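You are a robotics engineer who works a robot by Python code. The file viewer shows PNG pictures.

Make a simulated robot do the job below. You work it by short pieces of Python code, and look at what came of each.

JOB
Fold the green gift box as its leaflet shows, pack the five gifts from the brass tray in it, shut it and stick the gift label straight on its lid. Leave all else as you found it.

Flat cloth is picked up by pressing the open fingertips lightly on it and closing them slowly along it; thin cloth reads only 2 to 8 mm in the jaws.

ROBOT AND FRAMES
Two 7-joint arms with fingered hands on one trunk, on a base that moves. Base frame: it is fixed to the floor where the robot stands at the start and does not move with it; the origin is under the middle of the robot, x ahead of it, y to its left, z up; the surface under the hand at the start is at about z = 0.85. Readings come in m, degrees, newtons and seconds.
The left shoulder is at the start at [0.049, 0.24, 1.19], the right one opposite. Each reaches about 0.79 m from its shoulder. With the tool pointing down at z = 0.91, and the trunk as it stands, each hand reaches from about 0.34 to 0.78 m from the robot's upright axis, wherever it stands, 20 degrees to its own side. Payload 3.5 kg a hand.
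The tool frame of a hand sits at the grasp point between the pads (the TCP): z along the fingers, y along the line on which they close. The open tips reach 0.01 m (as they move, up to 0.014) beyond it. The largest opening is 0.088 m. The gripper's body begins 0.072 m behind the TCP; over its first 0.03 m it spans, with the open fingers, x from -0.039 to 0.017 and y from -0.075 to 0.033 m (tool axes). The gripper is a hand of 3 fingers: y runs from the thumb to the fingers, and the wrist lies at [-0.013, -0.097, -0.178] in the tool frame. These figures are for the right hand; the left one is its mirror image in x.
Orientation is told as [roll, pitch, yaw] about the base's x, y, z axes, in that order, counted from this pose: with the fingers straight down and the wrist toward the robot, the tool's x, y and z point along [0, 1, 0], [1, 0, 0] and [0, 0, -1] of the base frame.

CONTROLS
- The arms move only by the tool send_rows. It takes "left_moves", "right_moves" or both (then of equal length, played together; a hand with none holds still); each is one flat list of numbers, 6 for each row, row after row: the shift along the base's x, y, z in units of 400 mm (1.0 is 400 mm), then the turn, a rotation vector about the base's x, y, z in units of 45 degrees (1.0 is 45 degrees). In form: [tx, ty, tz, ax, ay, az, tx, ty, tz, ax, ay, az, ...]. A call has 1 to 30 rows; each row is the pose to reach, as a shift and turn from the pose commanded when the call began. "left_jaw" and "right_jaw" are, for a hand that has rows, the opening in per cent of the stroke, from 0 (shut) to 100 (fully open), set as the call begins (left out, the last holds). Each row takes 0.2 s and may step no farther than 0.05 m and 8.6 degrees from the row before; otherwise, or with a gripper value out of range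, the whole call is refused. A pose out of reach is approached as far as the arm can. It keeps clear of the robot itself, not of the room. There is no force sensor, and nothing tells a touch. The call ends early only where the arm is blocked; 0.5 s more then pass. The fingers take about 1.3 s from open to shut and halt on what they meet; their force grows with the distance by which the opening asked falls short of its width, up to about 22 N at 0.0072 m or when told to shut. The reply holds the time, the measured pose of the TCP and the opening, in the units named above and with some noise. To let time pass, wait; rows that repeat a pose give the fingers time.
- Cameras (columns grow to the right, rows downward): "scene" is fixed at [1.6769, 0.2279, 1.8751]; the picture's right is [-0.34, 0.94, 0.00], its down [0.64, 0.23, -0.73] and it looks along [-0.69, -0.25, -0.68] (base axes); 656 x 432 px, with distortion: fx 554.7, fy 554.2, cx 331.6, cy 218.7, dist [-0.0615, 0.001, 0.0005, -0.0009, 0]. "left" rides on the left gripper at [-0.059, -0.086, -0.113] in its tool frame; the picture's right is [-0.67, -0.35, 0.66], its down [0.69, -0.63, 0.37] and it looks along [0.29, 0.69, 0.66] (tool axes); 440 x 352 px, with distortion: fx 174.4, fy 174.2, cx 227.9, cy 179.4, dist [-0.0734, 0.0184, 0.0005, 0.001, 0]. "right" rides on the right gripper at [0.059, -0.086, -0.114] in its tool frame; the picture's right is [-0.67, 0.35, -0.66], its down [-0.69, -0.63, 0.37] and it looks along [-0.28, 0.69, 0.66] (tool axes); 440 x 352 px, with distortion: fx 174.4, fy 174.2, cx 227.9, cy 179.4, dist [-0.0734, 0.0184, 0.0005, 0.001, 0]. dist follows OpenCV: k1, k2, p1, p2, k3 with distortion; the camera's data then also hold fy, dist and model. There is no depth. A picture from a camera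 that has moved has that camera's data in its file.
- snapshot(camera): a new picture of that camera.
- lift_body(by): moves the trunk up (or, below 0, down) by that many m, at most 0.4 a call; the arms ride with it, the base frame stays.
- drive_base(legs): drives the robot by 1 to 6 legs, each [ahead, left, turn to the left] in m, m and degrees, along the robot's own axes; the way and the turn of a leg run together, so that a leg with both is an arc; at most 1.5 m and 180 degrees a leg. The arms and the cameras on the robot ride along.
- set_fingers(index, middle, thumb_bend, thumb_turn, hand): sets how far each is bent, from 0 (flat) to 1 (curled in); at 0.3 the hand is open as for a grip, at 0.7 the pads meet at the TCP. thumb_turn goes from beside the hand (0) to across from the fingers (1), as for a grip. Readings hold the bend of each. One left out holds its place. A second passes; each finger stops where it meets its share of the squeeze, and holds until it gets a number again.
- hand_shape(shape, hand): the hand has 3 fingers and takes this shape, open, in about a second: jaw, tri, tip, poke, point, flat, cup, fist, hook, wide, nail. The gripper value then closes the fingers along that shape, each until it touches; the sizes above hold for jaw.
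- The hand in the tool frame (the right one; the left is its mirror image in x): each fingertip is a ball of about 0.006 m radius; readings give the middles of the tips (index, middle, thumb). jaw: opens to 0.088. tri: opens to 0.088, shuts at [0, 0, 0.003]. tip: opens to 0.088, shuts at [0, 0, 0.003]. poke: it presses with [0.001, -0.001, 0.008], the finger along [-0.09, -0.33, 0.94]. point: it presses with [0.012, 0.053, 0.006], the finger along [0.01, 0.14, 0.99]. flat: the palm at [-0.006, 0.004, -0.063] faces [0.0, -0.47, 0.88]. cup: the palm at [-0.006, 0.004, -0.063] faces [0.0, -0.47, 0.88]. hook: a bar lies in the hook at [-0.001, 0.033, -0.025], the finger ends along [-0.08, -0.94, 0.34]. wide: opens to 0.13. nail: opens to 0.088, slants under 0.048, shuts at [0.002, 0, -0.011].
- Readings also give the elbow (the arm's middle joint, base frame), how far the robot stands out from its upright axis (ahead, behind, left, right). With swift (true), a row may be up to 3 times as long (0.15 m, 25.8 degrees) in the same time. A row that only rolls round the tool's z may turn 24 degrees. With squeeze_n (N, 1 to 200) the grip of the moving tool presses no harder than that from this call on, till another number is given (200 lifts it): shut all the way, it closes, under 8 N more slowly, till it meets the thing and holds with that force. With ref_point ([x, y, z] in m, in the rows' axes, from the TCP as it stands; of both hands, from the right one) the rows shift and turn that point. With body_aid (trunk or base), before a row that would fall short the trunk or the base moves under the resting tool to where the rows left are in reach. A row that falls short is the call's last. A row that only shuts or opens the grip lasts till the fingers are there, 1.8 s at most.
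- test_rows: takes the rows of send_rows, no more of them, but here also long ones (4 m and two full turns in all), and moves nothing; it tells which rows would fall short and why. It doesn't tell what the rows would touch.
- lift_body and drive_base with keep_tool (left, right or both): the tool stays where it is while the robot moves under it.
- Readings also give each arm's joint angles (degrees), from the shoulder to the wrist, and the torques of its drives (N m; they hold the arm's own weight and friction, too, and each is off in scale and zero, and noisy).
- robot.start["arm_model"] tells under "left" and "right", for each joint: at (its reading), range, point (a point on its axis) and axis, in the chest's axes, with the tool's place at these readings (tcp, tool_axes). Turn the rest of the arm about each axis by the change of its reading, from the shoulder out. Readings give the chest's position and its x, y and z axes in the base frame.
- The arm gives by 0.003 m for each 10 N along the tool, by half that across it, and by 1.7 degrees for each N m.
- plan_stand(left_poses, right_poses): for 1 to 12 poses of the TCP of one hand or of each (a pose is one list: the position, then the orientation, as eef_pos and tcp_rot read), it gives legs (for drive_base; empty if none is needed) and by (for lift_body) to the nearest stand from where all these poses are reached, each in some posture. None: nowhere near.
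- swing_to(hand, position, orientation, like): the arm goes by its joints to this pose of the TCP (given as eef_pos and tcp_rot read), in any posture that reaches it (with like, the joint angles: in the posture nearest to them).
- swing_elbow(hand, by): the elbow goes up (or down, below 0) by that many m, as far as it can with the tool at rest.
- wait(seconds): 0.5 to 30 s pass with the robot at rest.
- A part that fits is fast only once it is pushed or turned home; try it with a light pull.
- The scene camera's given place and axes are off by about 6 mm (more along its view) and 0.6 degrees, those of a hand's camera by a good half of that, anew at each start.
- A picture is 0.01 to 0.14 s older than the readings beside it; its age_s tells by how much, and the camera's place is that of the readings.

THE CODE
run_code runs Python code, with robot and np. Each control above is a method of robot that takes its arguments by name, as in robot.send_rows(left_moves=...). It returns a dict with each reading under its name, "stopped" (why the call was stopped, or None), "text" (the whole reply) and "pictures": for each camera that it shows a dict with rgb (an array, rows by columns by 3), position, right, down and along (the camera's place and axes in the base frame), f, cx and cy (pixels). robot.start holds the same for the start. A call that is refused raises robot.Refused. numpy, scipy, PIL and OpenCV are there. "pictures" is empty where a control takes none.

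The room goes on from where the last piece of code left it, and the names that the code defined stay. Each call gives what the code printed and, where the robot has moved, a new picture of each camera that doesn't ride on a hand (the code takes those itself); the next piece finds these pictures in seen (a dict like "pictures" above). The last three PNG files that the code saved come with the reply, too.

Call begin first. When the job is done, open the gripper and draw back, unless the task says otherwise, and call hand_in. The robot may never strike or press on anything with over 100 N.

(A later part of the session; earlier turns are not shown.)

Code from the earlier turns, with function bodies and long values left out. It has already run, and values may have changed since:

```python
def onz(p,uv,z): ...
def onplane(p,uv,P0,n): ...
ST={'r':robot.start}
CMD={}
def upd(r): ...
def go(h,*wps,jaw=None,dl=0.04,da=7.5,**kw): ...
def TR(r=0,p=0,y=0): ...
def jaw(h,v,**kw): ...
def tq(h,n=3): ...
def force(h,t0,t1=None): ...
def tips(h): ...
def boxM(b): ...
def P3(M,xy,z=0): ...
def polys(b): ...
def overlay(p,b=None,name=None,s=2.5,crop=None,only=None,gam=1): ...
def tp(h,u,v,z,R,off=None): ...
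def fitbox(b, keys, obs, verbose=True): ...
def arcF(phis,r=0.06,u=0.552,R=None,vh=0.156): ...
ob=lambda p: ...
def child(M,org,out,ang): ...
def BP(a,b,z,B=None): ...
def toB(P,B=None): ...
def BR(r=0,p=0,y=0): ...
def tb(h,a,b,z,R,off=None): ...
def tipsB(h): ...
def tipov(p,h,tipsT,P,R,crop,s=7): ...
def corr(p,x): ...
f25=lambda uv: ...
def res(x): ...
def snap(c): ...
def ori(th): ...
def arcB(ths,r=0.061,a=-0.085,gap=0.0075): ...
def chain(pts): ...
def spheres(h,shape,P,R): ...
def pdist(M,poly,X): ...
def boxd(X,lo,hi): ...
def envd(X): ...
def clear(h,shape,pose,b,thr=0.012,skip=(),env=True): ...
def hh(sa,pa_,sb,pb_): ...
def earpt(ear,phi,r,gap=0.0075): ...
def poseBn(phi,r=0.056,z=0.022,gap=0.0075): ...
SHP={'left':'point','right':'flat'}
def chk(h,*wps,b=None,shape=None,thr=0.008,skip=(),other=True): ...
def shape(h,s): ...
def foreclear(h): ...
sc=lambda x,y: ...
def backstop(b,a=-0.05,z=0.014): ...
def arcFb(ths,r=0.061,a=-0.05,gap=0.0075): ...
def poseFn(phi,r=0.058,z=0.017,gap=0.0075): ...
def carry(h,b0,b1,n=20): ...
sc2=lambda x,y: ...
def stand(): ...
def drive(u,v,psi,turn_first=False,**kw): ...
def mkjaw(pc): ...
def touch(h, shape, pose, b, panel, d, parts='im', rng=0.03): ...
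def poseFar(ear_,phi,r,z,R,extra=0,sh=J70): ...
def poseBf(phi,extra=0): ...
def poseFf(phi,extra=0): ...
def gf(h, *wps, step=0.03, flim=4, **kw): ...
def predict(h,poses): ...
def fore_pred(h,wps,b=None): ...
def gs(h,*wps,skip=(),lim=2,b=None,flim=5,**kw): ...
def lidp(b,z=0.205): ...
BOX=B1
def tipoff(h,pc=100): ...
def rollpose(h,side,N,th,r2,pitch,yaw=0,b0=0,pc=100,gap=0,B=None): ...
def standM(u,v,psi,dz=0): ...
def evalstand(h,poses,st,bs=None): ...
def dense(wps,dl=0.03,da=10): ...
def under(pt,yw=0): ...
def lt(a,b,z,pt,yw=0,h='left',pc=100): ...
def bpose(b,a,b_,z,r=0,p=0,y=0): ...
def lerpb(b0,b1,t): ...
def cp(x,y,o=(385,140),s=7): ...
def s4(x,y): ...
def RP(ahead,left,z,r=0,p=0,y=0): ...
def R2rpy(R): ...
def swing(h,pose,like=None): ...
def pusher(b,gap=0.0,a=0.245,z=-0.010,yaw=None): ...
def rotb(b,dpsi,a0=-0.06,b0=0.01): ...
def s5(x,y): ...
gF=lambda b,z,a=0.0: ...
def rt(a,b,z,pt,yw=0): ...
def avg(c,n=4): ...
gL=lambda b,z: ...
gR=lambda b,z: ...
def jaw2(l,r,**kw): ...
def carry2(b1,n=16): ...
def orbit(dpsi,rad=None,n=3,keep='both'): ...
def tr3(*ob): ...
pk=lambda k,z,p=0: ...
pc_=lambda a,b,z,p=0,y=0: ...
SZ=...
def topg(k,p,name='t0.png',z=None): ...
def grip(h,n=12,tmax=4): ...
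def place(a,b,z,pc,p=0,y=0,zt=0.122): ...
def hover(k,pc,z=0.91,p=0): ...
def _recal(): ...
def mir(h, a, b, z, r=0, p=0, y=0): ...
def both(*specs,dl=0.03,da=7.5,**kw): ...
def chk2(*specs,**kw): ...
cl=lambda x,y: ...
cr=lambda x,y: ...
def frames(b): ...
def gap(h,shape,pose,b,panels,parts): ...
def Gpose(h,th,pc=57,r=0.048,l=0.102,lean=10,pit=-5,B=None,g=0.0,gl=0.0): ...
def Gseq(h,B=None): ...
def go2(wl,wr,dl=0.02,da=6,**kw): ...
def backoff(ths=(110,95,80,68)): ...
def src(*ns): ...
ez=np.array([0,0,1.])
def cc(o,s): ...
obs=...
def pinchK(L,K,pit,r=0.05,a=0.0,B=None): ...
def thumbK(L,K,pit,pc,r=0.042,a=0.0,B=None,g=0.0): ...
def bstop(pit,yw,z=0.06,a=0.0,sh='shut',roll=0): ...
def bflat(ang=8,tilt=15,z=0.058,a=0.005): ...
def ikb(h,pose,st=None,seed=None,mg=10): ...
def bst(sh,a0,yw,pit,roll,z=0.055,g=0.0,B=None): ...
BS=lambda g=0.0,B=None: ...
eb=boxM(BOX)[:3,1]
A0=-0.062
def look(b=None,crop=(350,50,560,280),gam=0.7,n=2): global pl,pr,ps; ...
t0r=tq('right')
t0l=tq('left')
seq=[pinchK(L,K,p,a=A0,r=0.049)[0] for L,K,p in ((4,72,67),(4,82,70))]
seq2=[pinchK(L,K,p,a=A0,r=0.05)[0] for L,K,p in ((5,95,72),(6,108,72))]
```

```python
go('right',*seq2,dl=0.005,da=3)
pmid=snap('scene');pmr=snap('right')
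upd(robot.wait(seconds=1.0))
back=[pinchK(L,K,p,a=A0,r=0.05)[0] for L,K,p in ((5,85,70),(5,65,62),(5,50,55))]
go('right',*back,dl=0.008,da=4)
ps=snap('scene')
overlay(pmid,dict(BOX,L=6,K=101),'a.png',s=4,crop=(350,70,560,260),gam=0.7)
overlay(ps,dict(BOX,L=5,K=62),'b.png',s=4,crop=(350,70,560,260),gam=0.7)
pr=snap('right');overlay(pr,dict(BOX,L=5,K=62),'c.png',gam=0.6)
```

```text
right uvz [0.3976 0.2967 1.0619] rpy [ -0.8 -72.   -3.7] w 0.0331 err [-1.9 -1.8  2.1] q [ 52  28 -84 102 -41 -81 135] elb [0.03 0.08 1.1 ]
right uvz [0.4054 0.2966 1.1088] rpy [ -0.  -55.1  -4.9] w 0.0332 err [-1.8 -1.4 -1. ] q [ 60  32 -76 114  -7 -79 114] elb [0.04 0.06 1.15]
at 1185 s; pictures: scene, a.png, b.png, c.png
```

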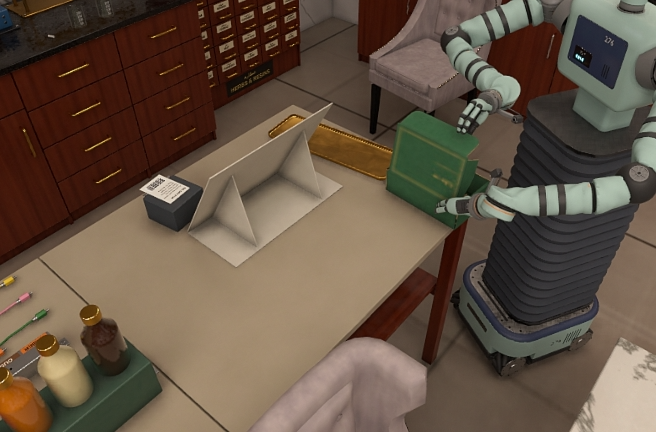

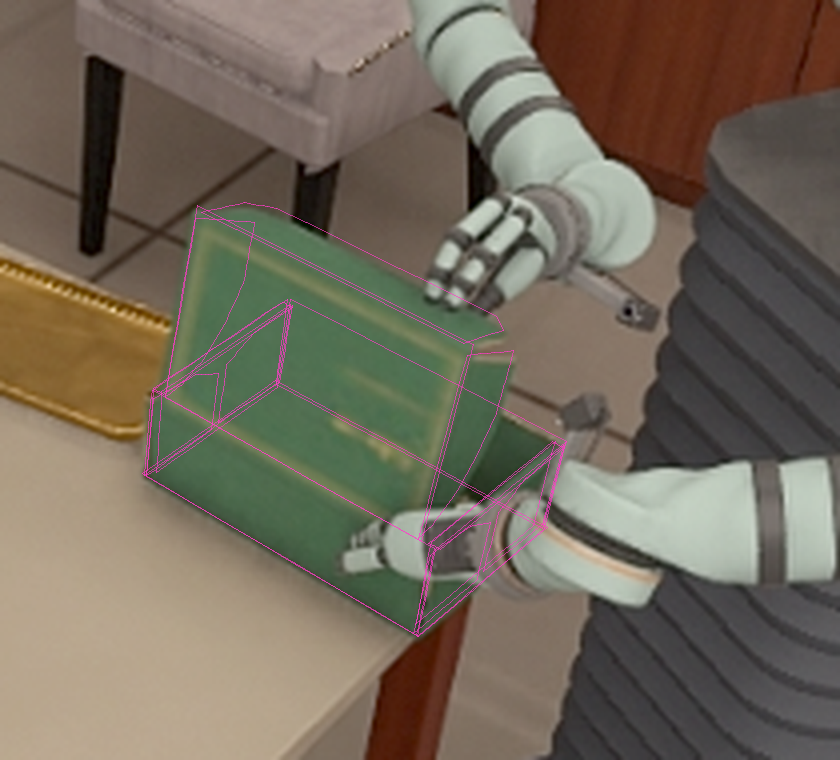

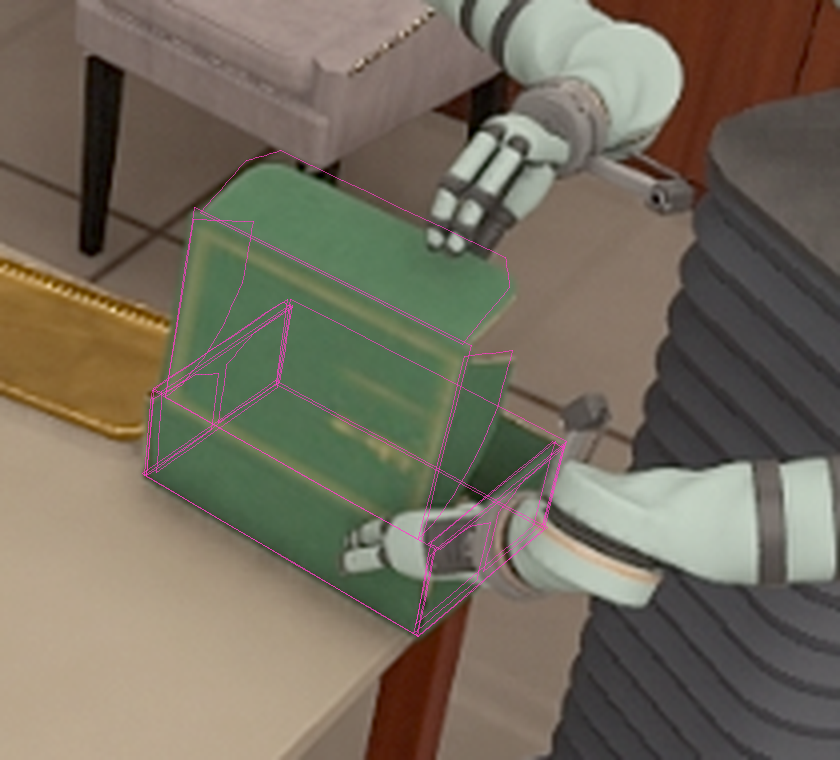

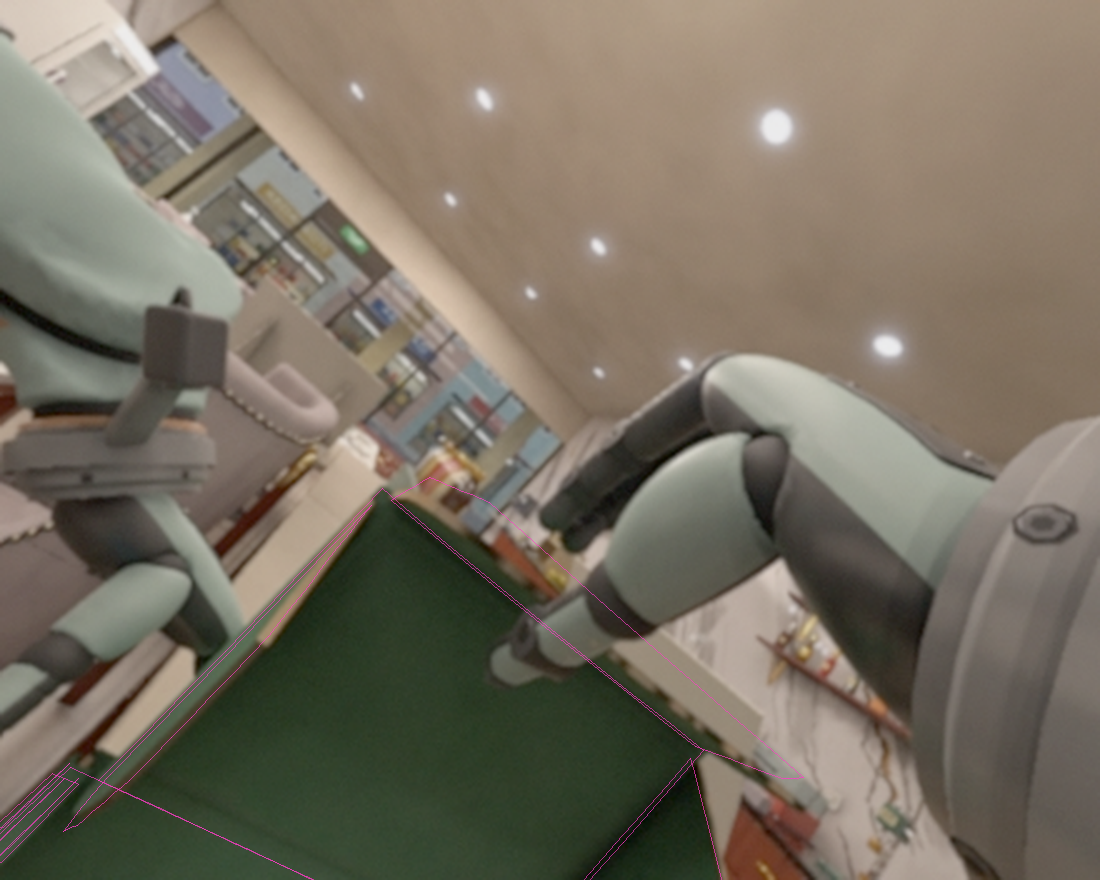

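```python
BOX.update(L=5,K=72,u=BOX['u']+0.002,F=88.5)
P,R=CMD['right'];SHP['right']='jaw'
w=[(P-0.035*eb+0.004*ez,R),(P-0.06*eb+0.04*ez,R)]
print(chk('right',*w,skip=(('t','K'),)),fore_pred('right',w))
go('right',*w,dl=0.015)
jaw('right',58);SHP['right']=mkjaw(58)
CL=((5,72,-10,0.044),(15,77,-6,0.043),(30,84,2,0.0415),(45,93,11,0.040),(55,100,17,0.039),(62,104,22,0.0385),(67,103,24,0.038),(72,100,25,0.038))
for L,K,p,r in CL:
    P,bb=thumbK(L,K,p,58,r=r,a=A0);tip=toB(P3(frames(bb)['K'],(0.0675,0),-0.003)[0])
    print(L,K,toB(P[0]).round(3),'tip',tip[1:].round(4),clear('right','jaw58',P,bb,0.012),round(hh('jaw',CMD['left'],'jaw58',P)[0],3))
P0,_=thumbK(5,72,-10,58,r=0.044,a=A0,g=0.006)
w=[(CMD['right'][0]+0.03*ez+0.03*eb,TR(0,-25,90+BOX['yaw'])),(P0[0]+0.04*ez-0.01*eb,P0[1]),P0]
print(chk('right',*w),fore_pred('right',w))
```

```text
{} ({}, array([0.02, 0.05, 1.15]), array([ 58.,  37., -72., 131.,   1., -90., 110.]))
right uvz [0.3457 0.3032 1.1494] rpy [  0.1 -55.   -4.8] w 0.0332 err [-1.7  0.4 -0.4] q [ 58  37 -72 131   1 -91 111] elb [0.03 0.04 1.16]
5 72 [-0.062  0.056  0.239] tip [-0.0001  0.2431] [('t', 'K', 0)] 0.093
15 77 [-0.062  0.028  0.225] tip [-0.0281  0.221 ] [('i', 'L', 11), ('m', 'L', 12), ('t', 'K', 0)] 0.087
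30 84 [-0.062 -0.006  0.199] tip [-0.0593  0.1807] [('i', 'L', 7), ('m', 'L', 8), ('t', 'K', 0)] 0.09
45 93 [-0.062 -0.029  0.165] tip [-0.0746  0.1336] [('i', 'L', 4), ('m', 'L', 5), ('t', 'K', 0)] 0.1
55 100 [-0.062 -0.038  0.141] tip [-0.0751  0.1021] [('i', 'L', 2), ('m', 'L', 3), ('t', 'K', 0)] 0.102
62 104 [-0.062 -0.042  0.124] tip [-0.0726  0.0818] [('i', 'L', 1), ('m', 'L', 2), ('t', 'K', 0)] 0.096
67 103 [-0.062 -0.045  0.113] tip [-0.0737  0.0688] [('i', 'L', -1), ('m', 'L', 0), ('t', 'K', 0)] 0.092
72 100 [-0.062 -0.049  0.101] tip [-0.076  0.056] [('i', 'L', -4), ('m', 'L', -3), ('t', 'F', 3), ('t', 'K', 0)] 0.089
{('t', 'K'): 6} ({}, array([0.14, 0.13, 1.25]), array([ 83.,  18., -60.,  73.,  88., -96.,  73.]))
at 1188 s; pictures: scene
```

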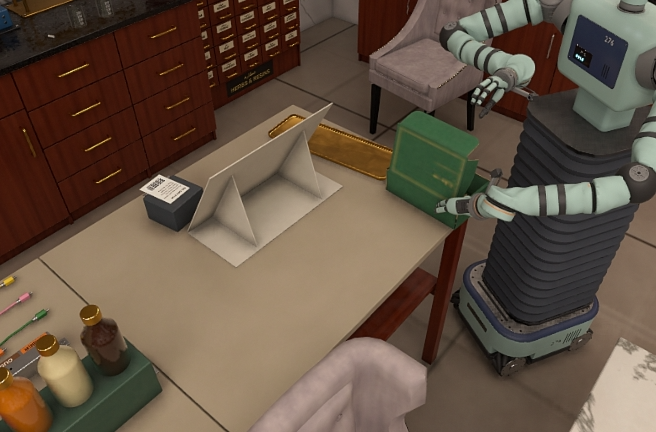

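```python
gs('right',*w,dl=0.02)
look()
```

```text
near right {('t', 'K'): 6} fore {} [0.14 0.13 1.25]
right uvz [0.4426 0.2945 1.0971] rpy [ 0.   9.9 -4.5] w 0.05 err [-2.1 -0.9 -0.8] q [ 83  18 -60  74  89 -96  72] elb [0.14 0.13 1.25]
at 1191 s; pictures: scene, a.png, b.png, c.png
```

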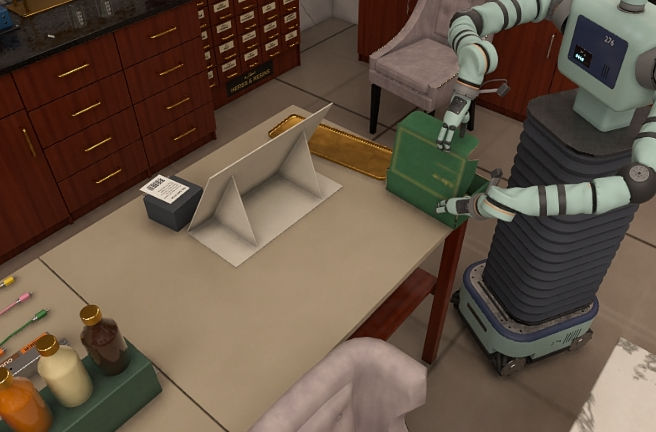

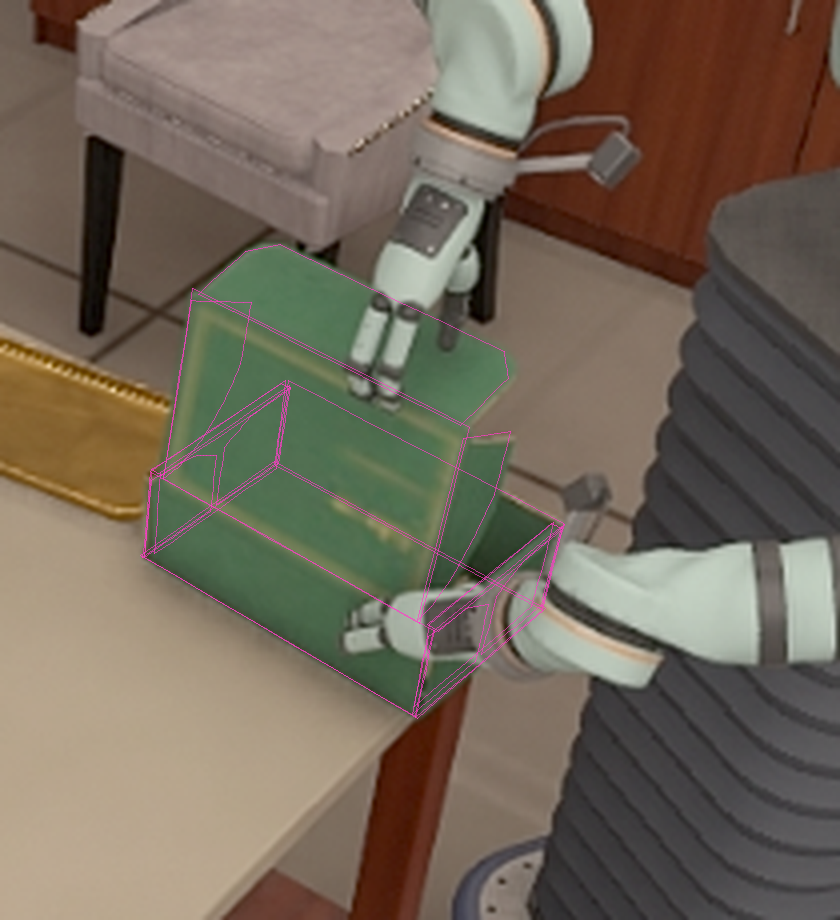

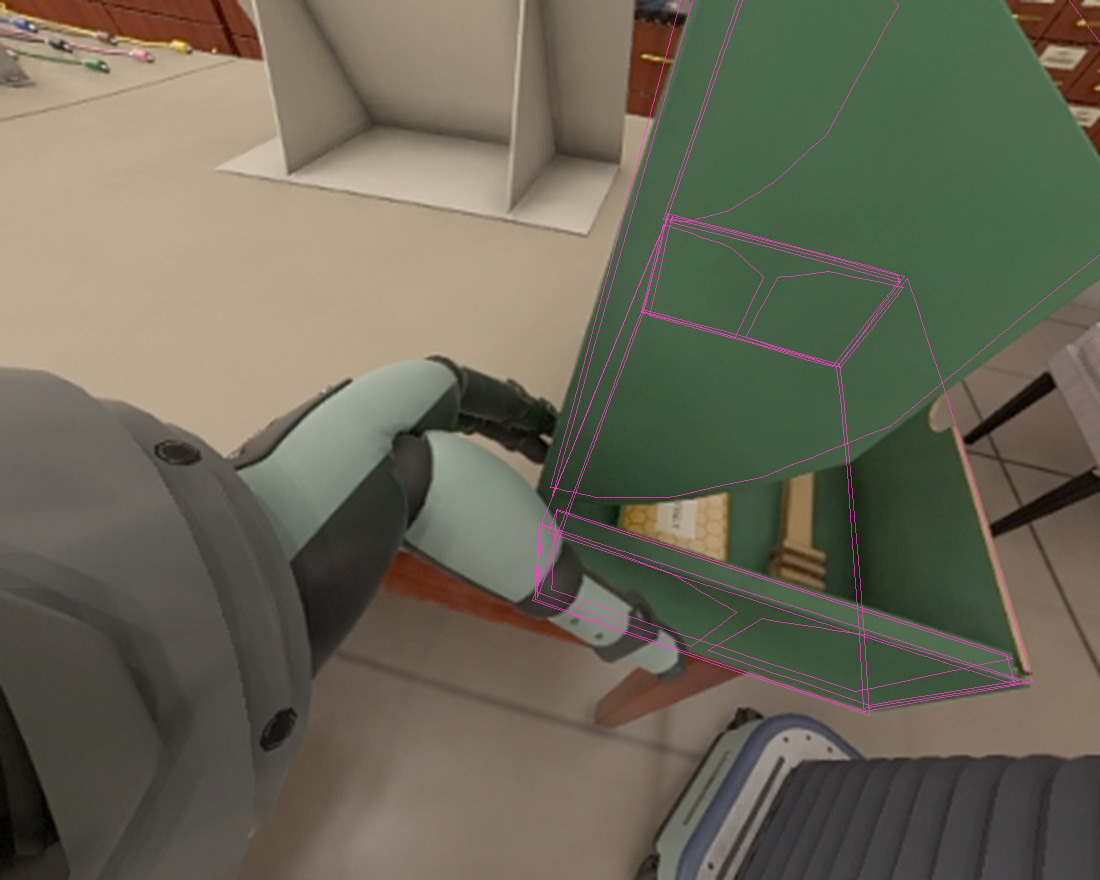

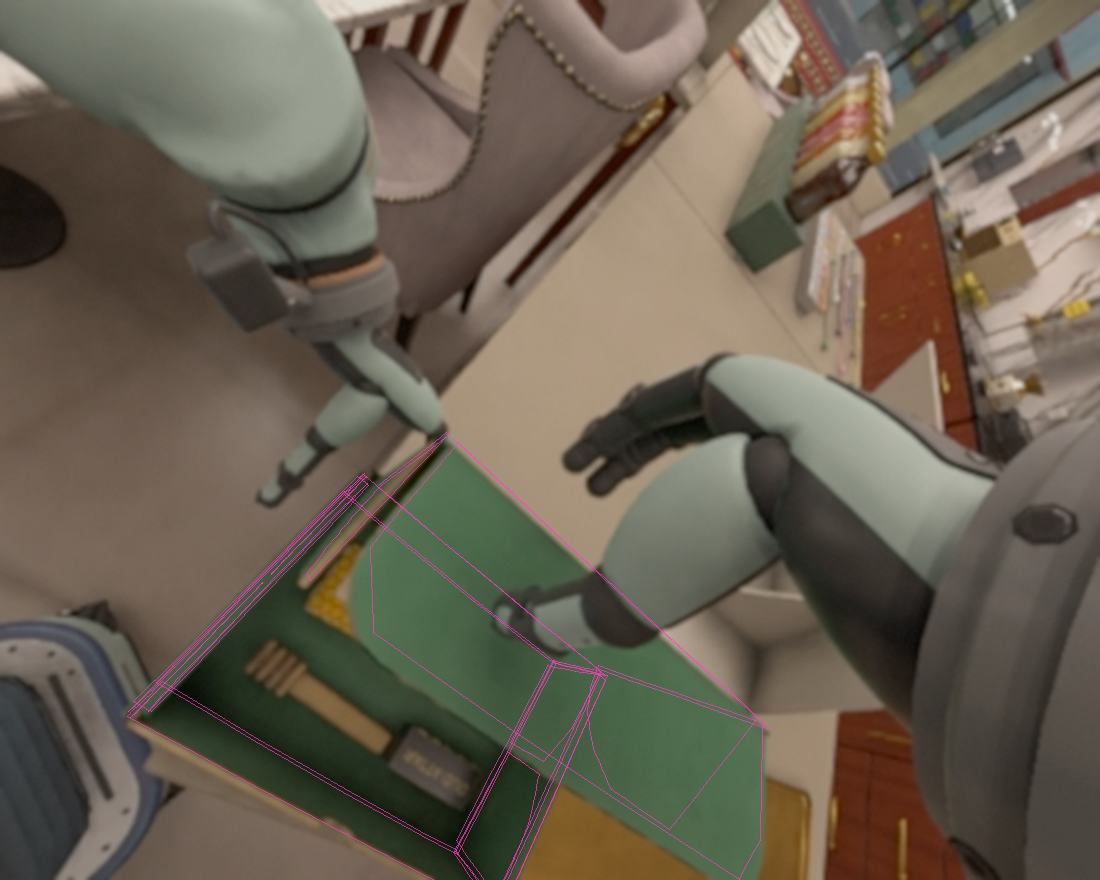

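```python
pl0=obs[0][0];pr0=obs[6][0]
overlay(pr,None,'c.png',s=9,crop=(80,230,220,345),gam=0.5)
overlay(pl0,None,'b.png',s=11,crop=(275,125,385,245),gam=0.55)
print(SZ)
```

```text
{'honey': (0.077, 0.052, 0.874), 'dates': (0.085, 0.051, 0.874), 'tin': (0.05, 0.05, 0.87), 'oud': (0.068, 0.028, 0.872), 'dip': (0.104, 0.013, 0.866)}
at 1191 s; pictures: c.png, b.png
```

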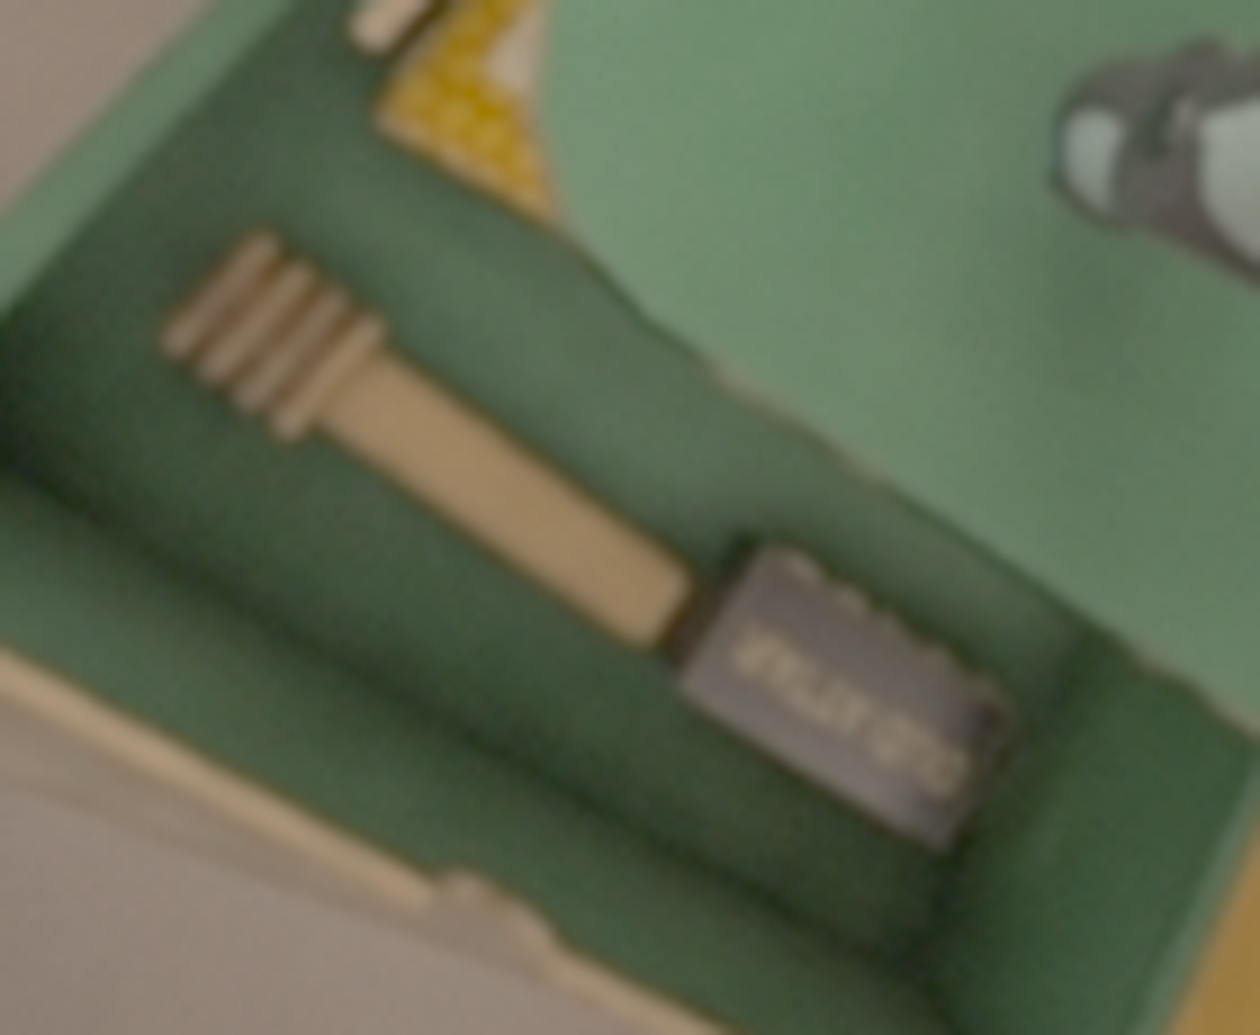

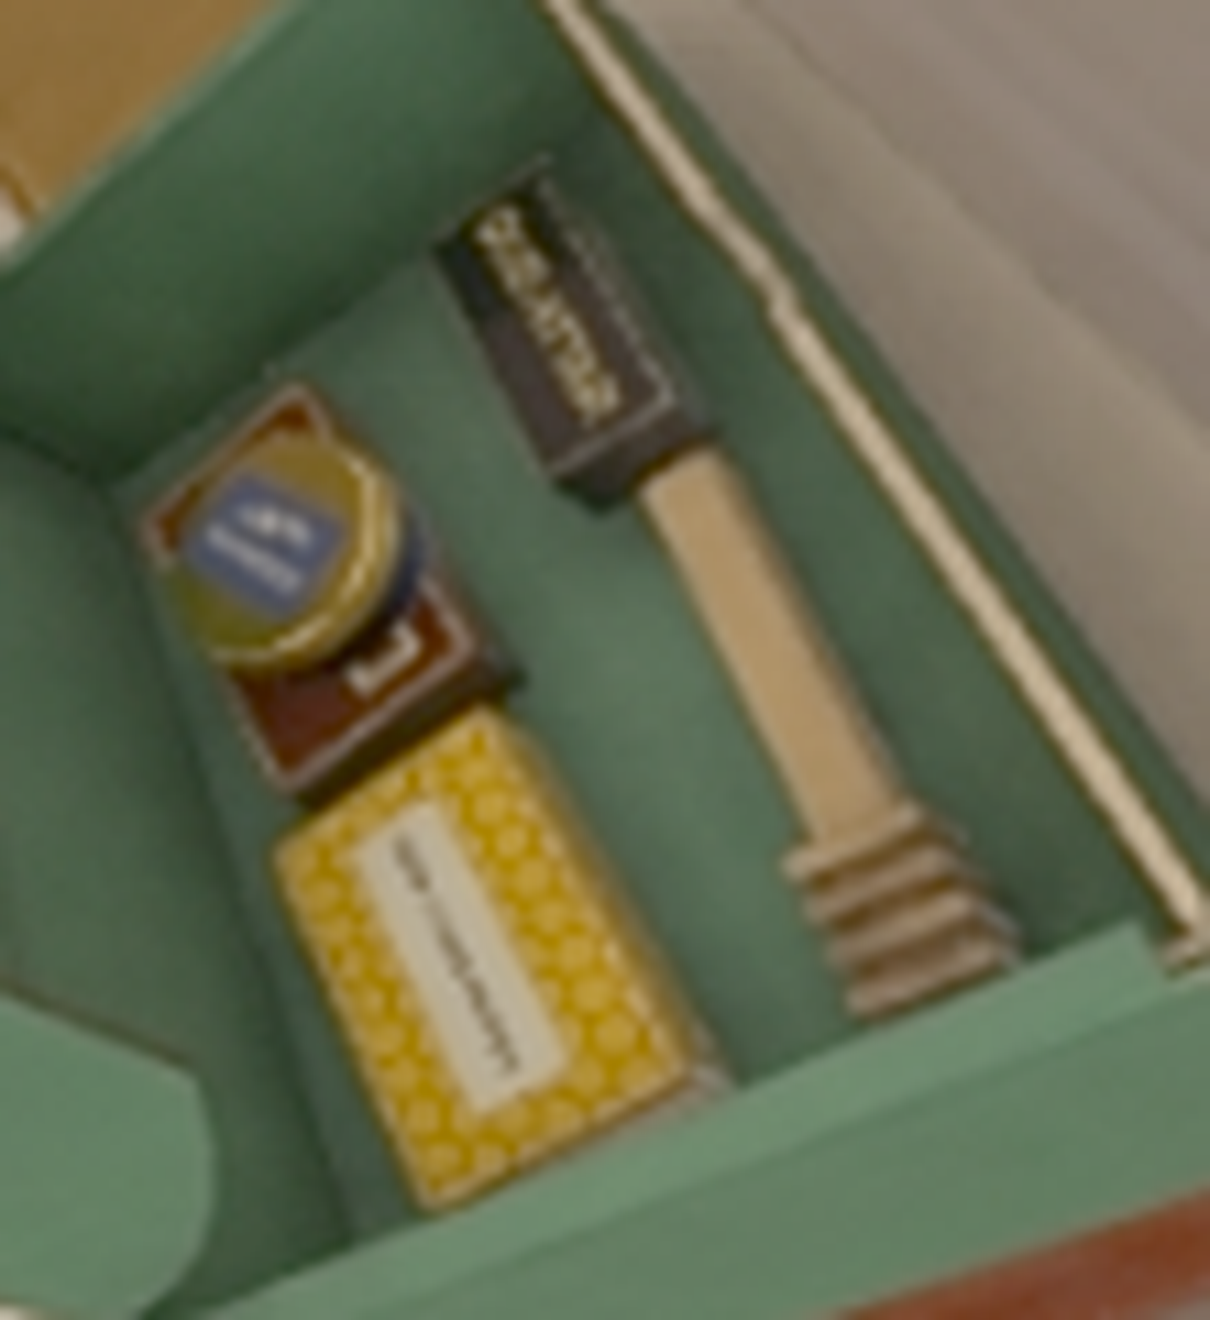

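```python
r9=cc((80,230),9);l11=cc((275,125),11)
for nm,p,x,z in (('oud',pr,r9(945,850),0.873),('oud',pr,r9(1012,712),0.873),('oudL',pl0,l11(545,160),0.873),('oudL',pl0,l11(432,245),0.873),('dates',pl0,l11(300,378),0.874),('dates',pl0,l11(138,528),0.874),('dip',pr,r9(160,345),0.868),('dip',pr,r9(262,228),0.868),('honey',pr,r9(375,122),0.874),('floorcorner',pr,r9(915,960),0.853),('floorL',pl0,l11(100,485),0.853)):
    print(nm,toB(onz(p,np.array(x)-0.5,z)).round(3))
```

```text
oud [ 0.095 -0.051  0.02 ]
oud [ 0.094 -0.025  0.02 ]
oudL [ 0.096 -0.057  0.02 ]
oudL [ 0.097 -0.03   0.02 ]
dates [0.089 0.007 0.021]
dates [0.082 0.056 0.021]
dip [-0.088 -0.049  0.015]
dip [-0.088 -0.026  0.015]
honey [-0.086 -0.002  0.021]
floorcorner [ 0.114 -0.073  0.   ]
floorL [0.121 0.074 0.   ]
at 1191 s; pictures: none, as the robot has not moved
```

```python
t0r=tq('right');t0l=tq('left')
seq=[thumbK(L,K,p,58,r=r,a=A0)[0] for L,K,p,r in ((6,73,-10,0.044),(15,78,-6,0.043),(23,82,-2,0.042),(30,85,2,0.0415),(38,89,6,0.041),(45,93,11,0.040))]
go('right',*seq,dl=0.009,da=3)
look(dict(BOX,L=45,K=90),n=1)
print(force('right',t0r),force('left',t0l),np.round(ST['r']['right_fingertips'],4))
```

```text
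right uvz [0.3563 0.3017 1.0182] rpy [ -0.2 -10.7  -4.7] w 0.0535 err [-2.1 -0.8 -0. ] q [ 62  31 -68 113  50 -90  94] elb [0.06 0.07 1.16]
[-1.6460544   0.52070418 -3.85067864] [ 0.68075052 -1.85692777 -1.1859419 ] [[ 0.0047  0.0312  0.0033]
 [-0.0107  0.0321  0.0028]
 [-0.0002 -0.033   0.0039]]
at 1198 s; pictures: scene, a.png, b.png, c.png
```

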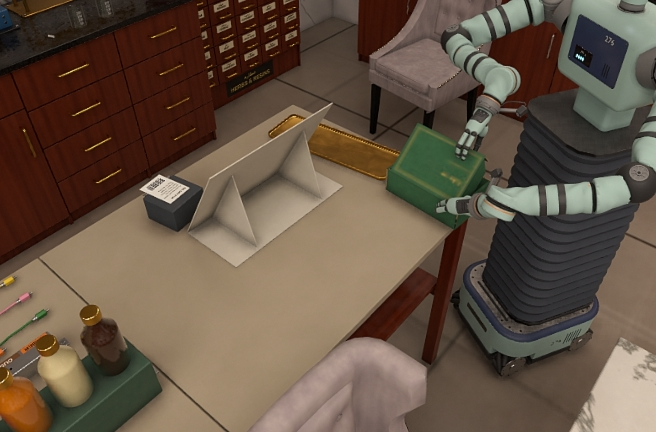

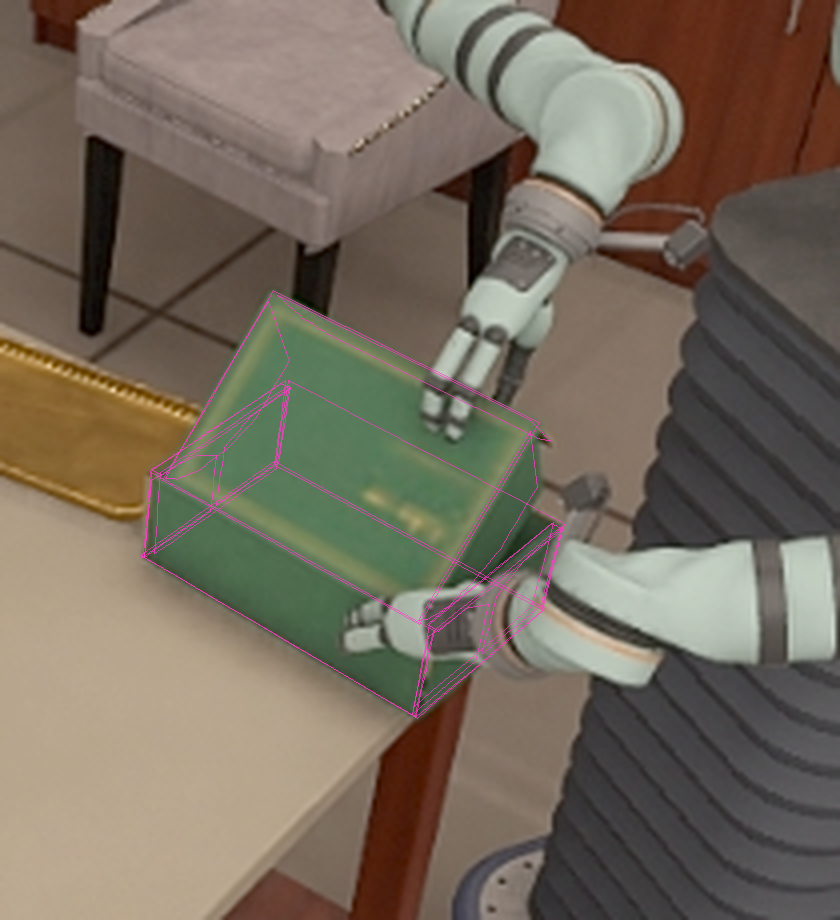

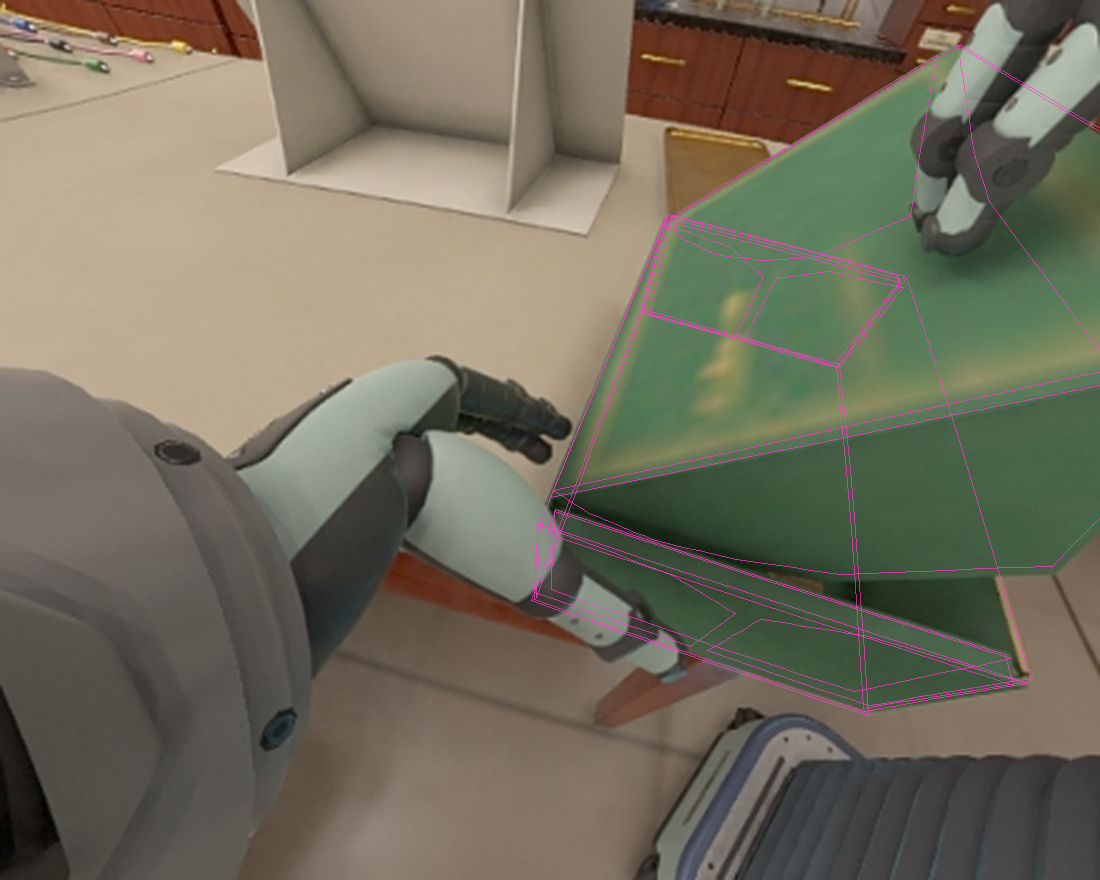

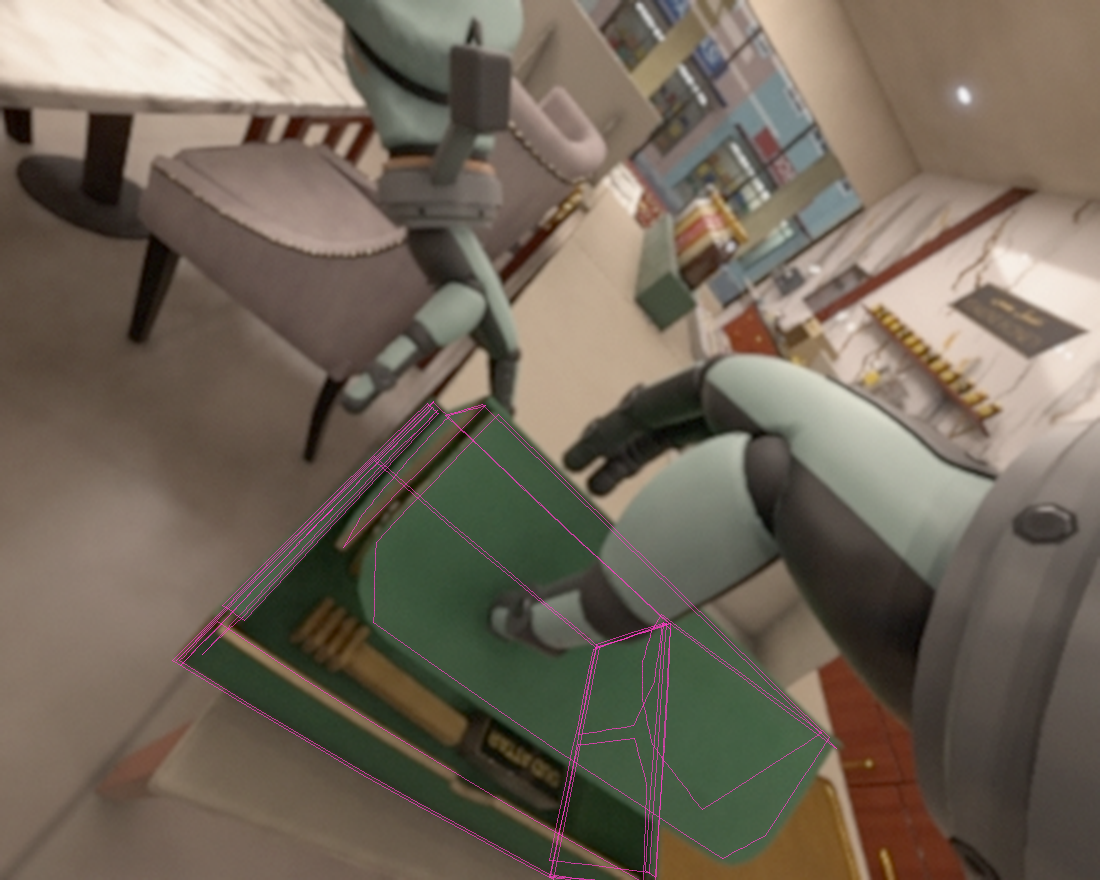

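```python
seq=[thumbK(L,K,p,58,r=r,a=A0)[0] for L,K,p,r in ((52,99,15,0.0395),(58,105,19,0.039))]
go('right',*seq,dl=0.008,da=3)
look(dict(BOX,L=57,K=100),n=1)
```

```text
right uvz [0.3479 0.3026 0.9858] rpy [ -0.1 -19.   -4.7] w 0.0521 err [-1.7 -0.6  0.4] q [ 55  32 -73 115  31 -84  98] elb [0.03 0.07 1.13]
at 1199 s; pictures: scene, a.png, b.png, c.png
```

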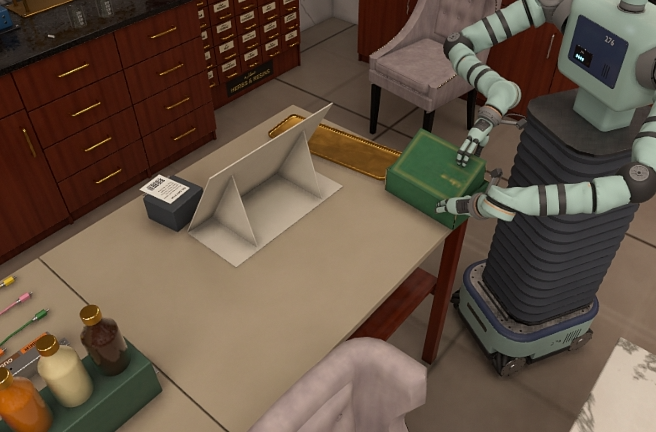

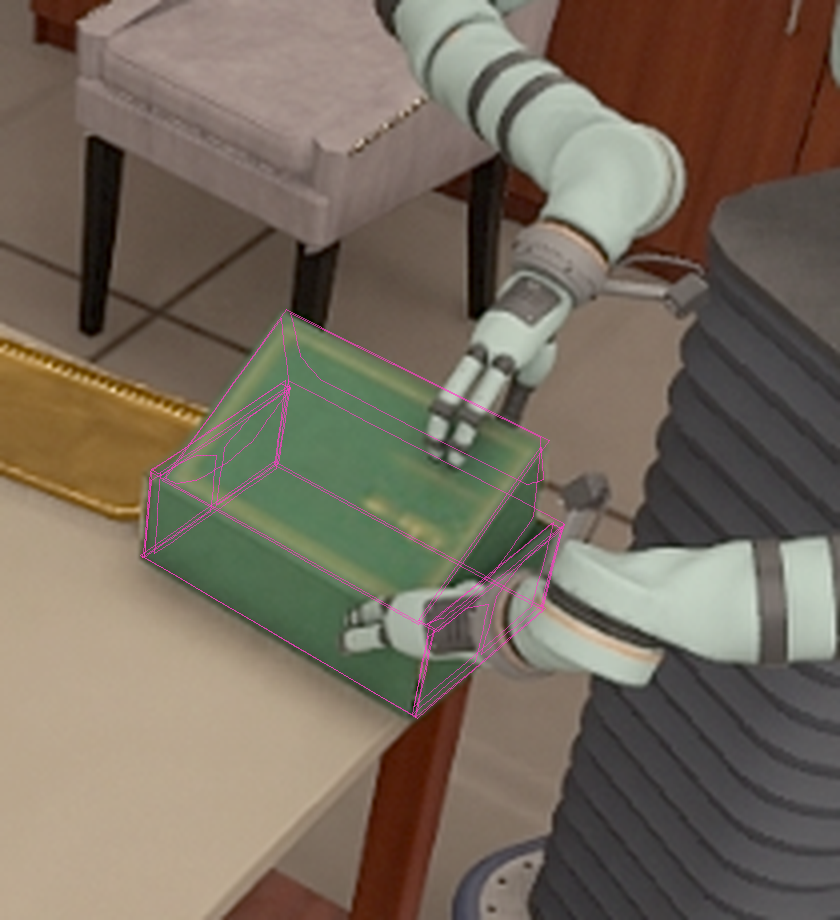

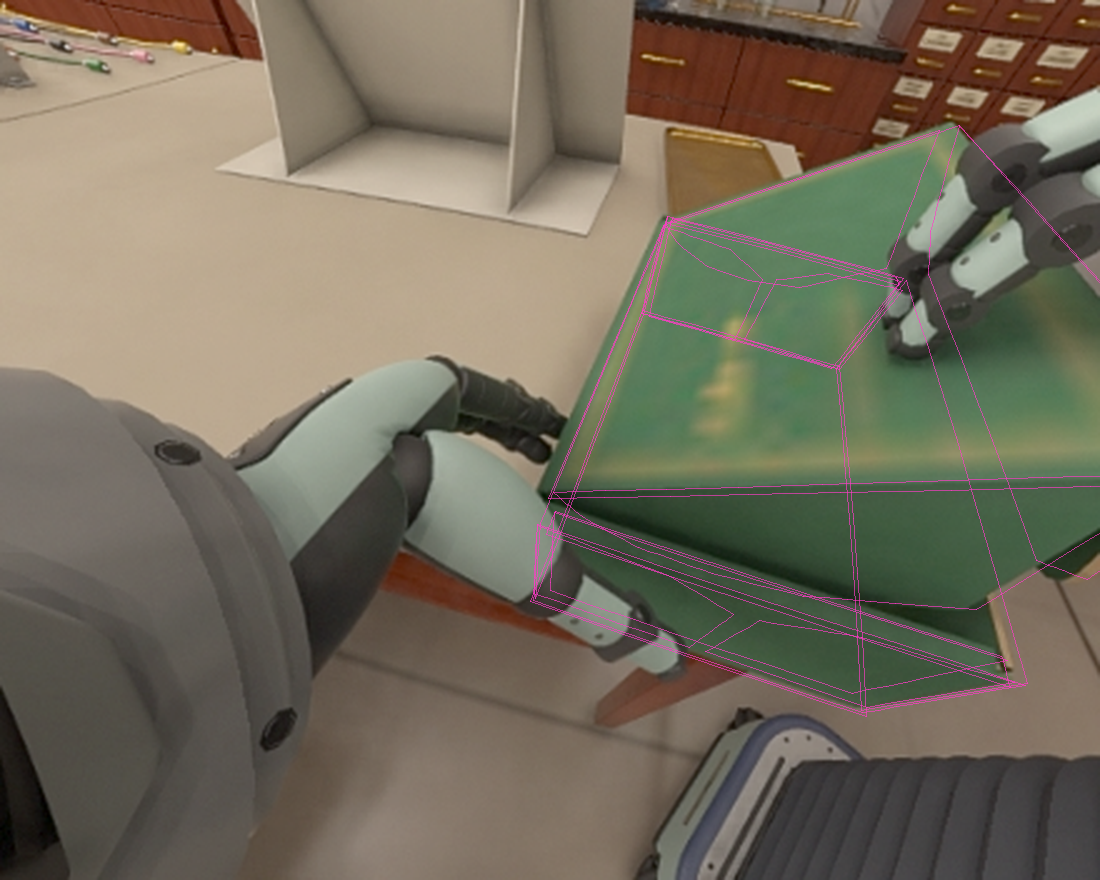

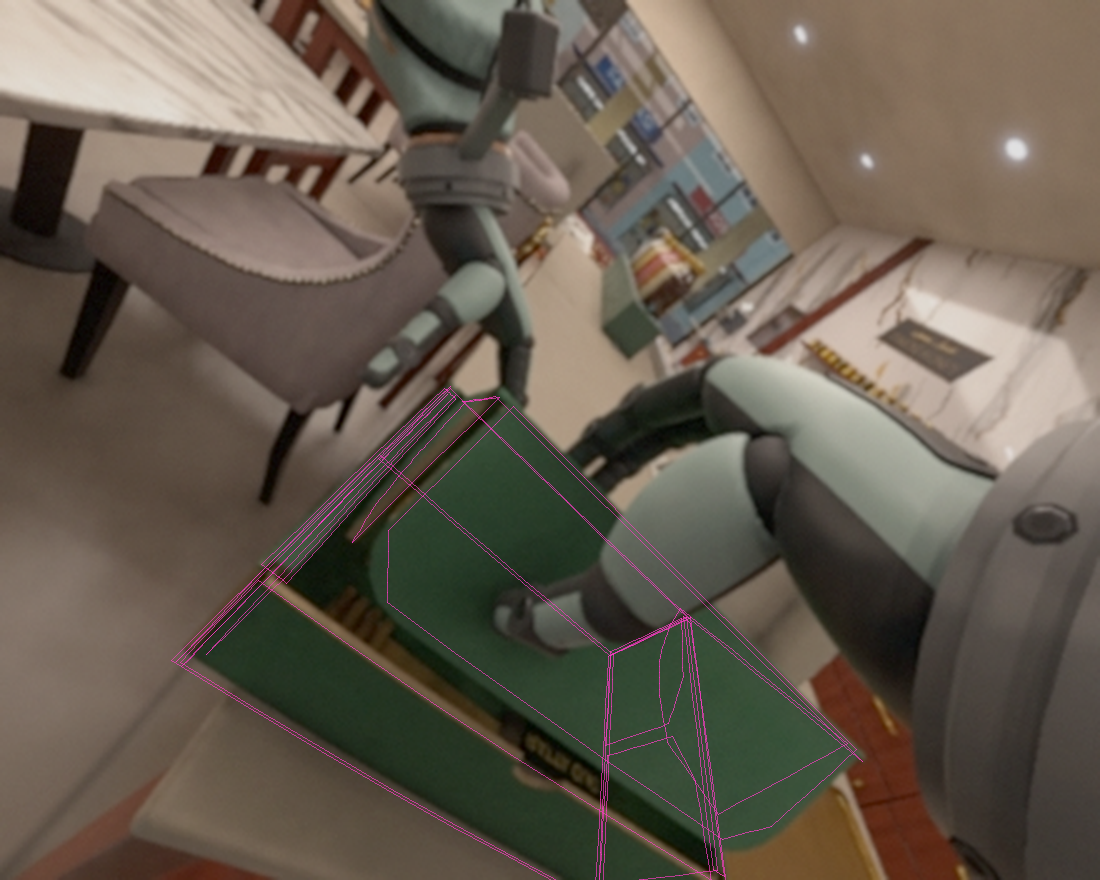

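```python
BOX['u']+=0.002
seq=[thumbK(L,K,p,58,r=r,a=A0)[0] for L,K,p,r in ((59,110,20,0.039),)]
go('right',*seq,dl=0.008,da=3)
pl=snap('left');pr=snap('right')
overlay(pl,None,'b.png',s=9,crop=(340,180,440,290),gam=0.55)
overlay(pr,dict(BOX,L=59,K=104),'c.png',s=4,crop=(60,140,360,352),gam=0.55)
def ona(p,uv,a0,B=None):
    B=B or BOX
    return toB(onplane(p,np.array(uv)-0.5,BP(a0,0,0,B),boxM(B)[:3,0]),B).round(4)
```

```text
right uvz [0.3505 0.3025 0.9822] rpy [ -0.  -19.9  -4.7] w 0.052 err [-3.3 -0.5  0.3] q [ 55  31 -73 114  28 -83  98] elb [0.03 0.07 1.13]
at 1200 s; pictures: scene, b.png, c.png
```

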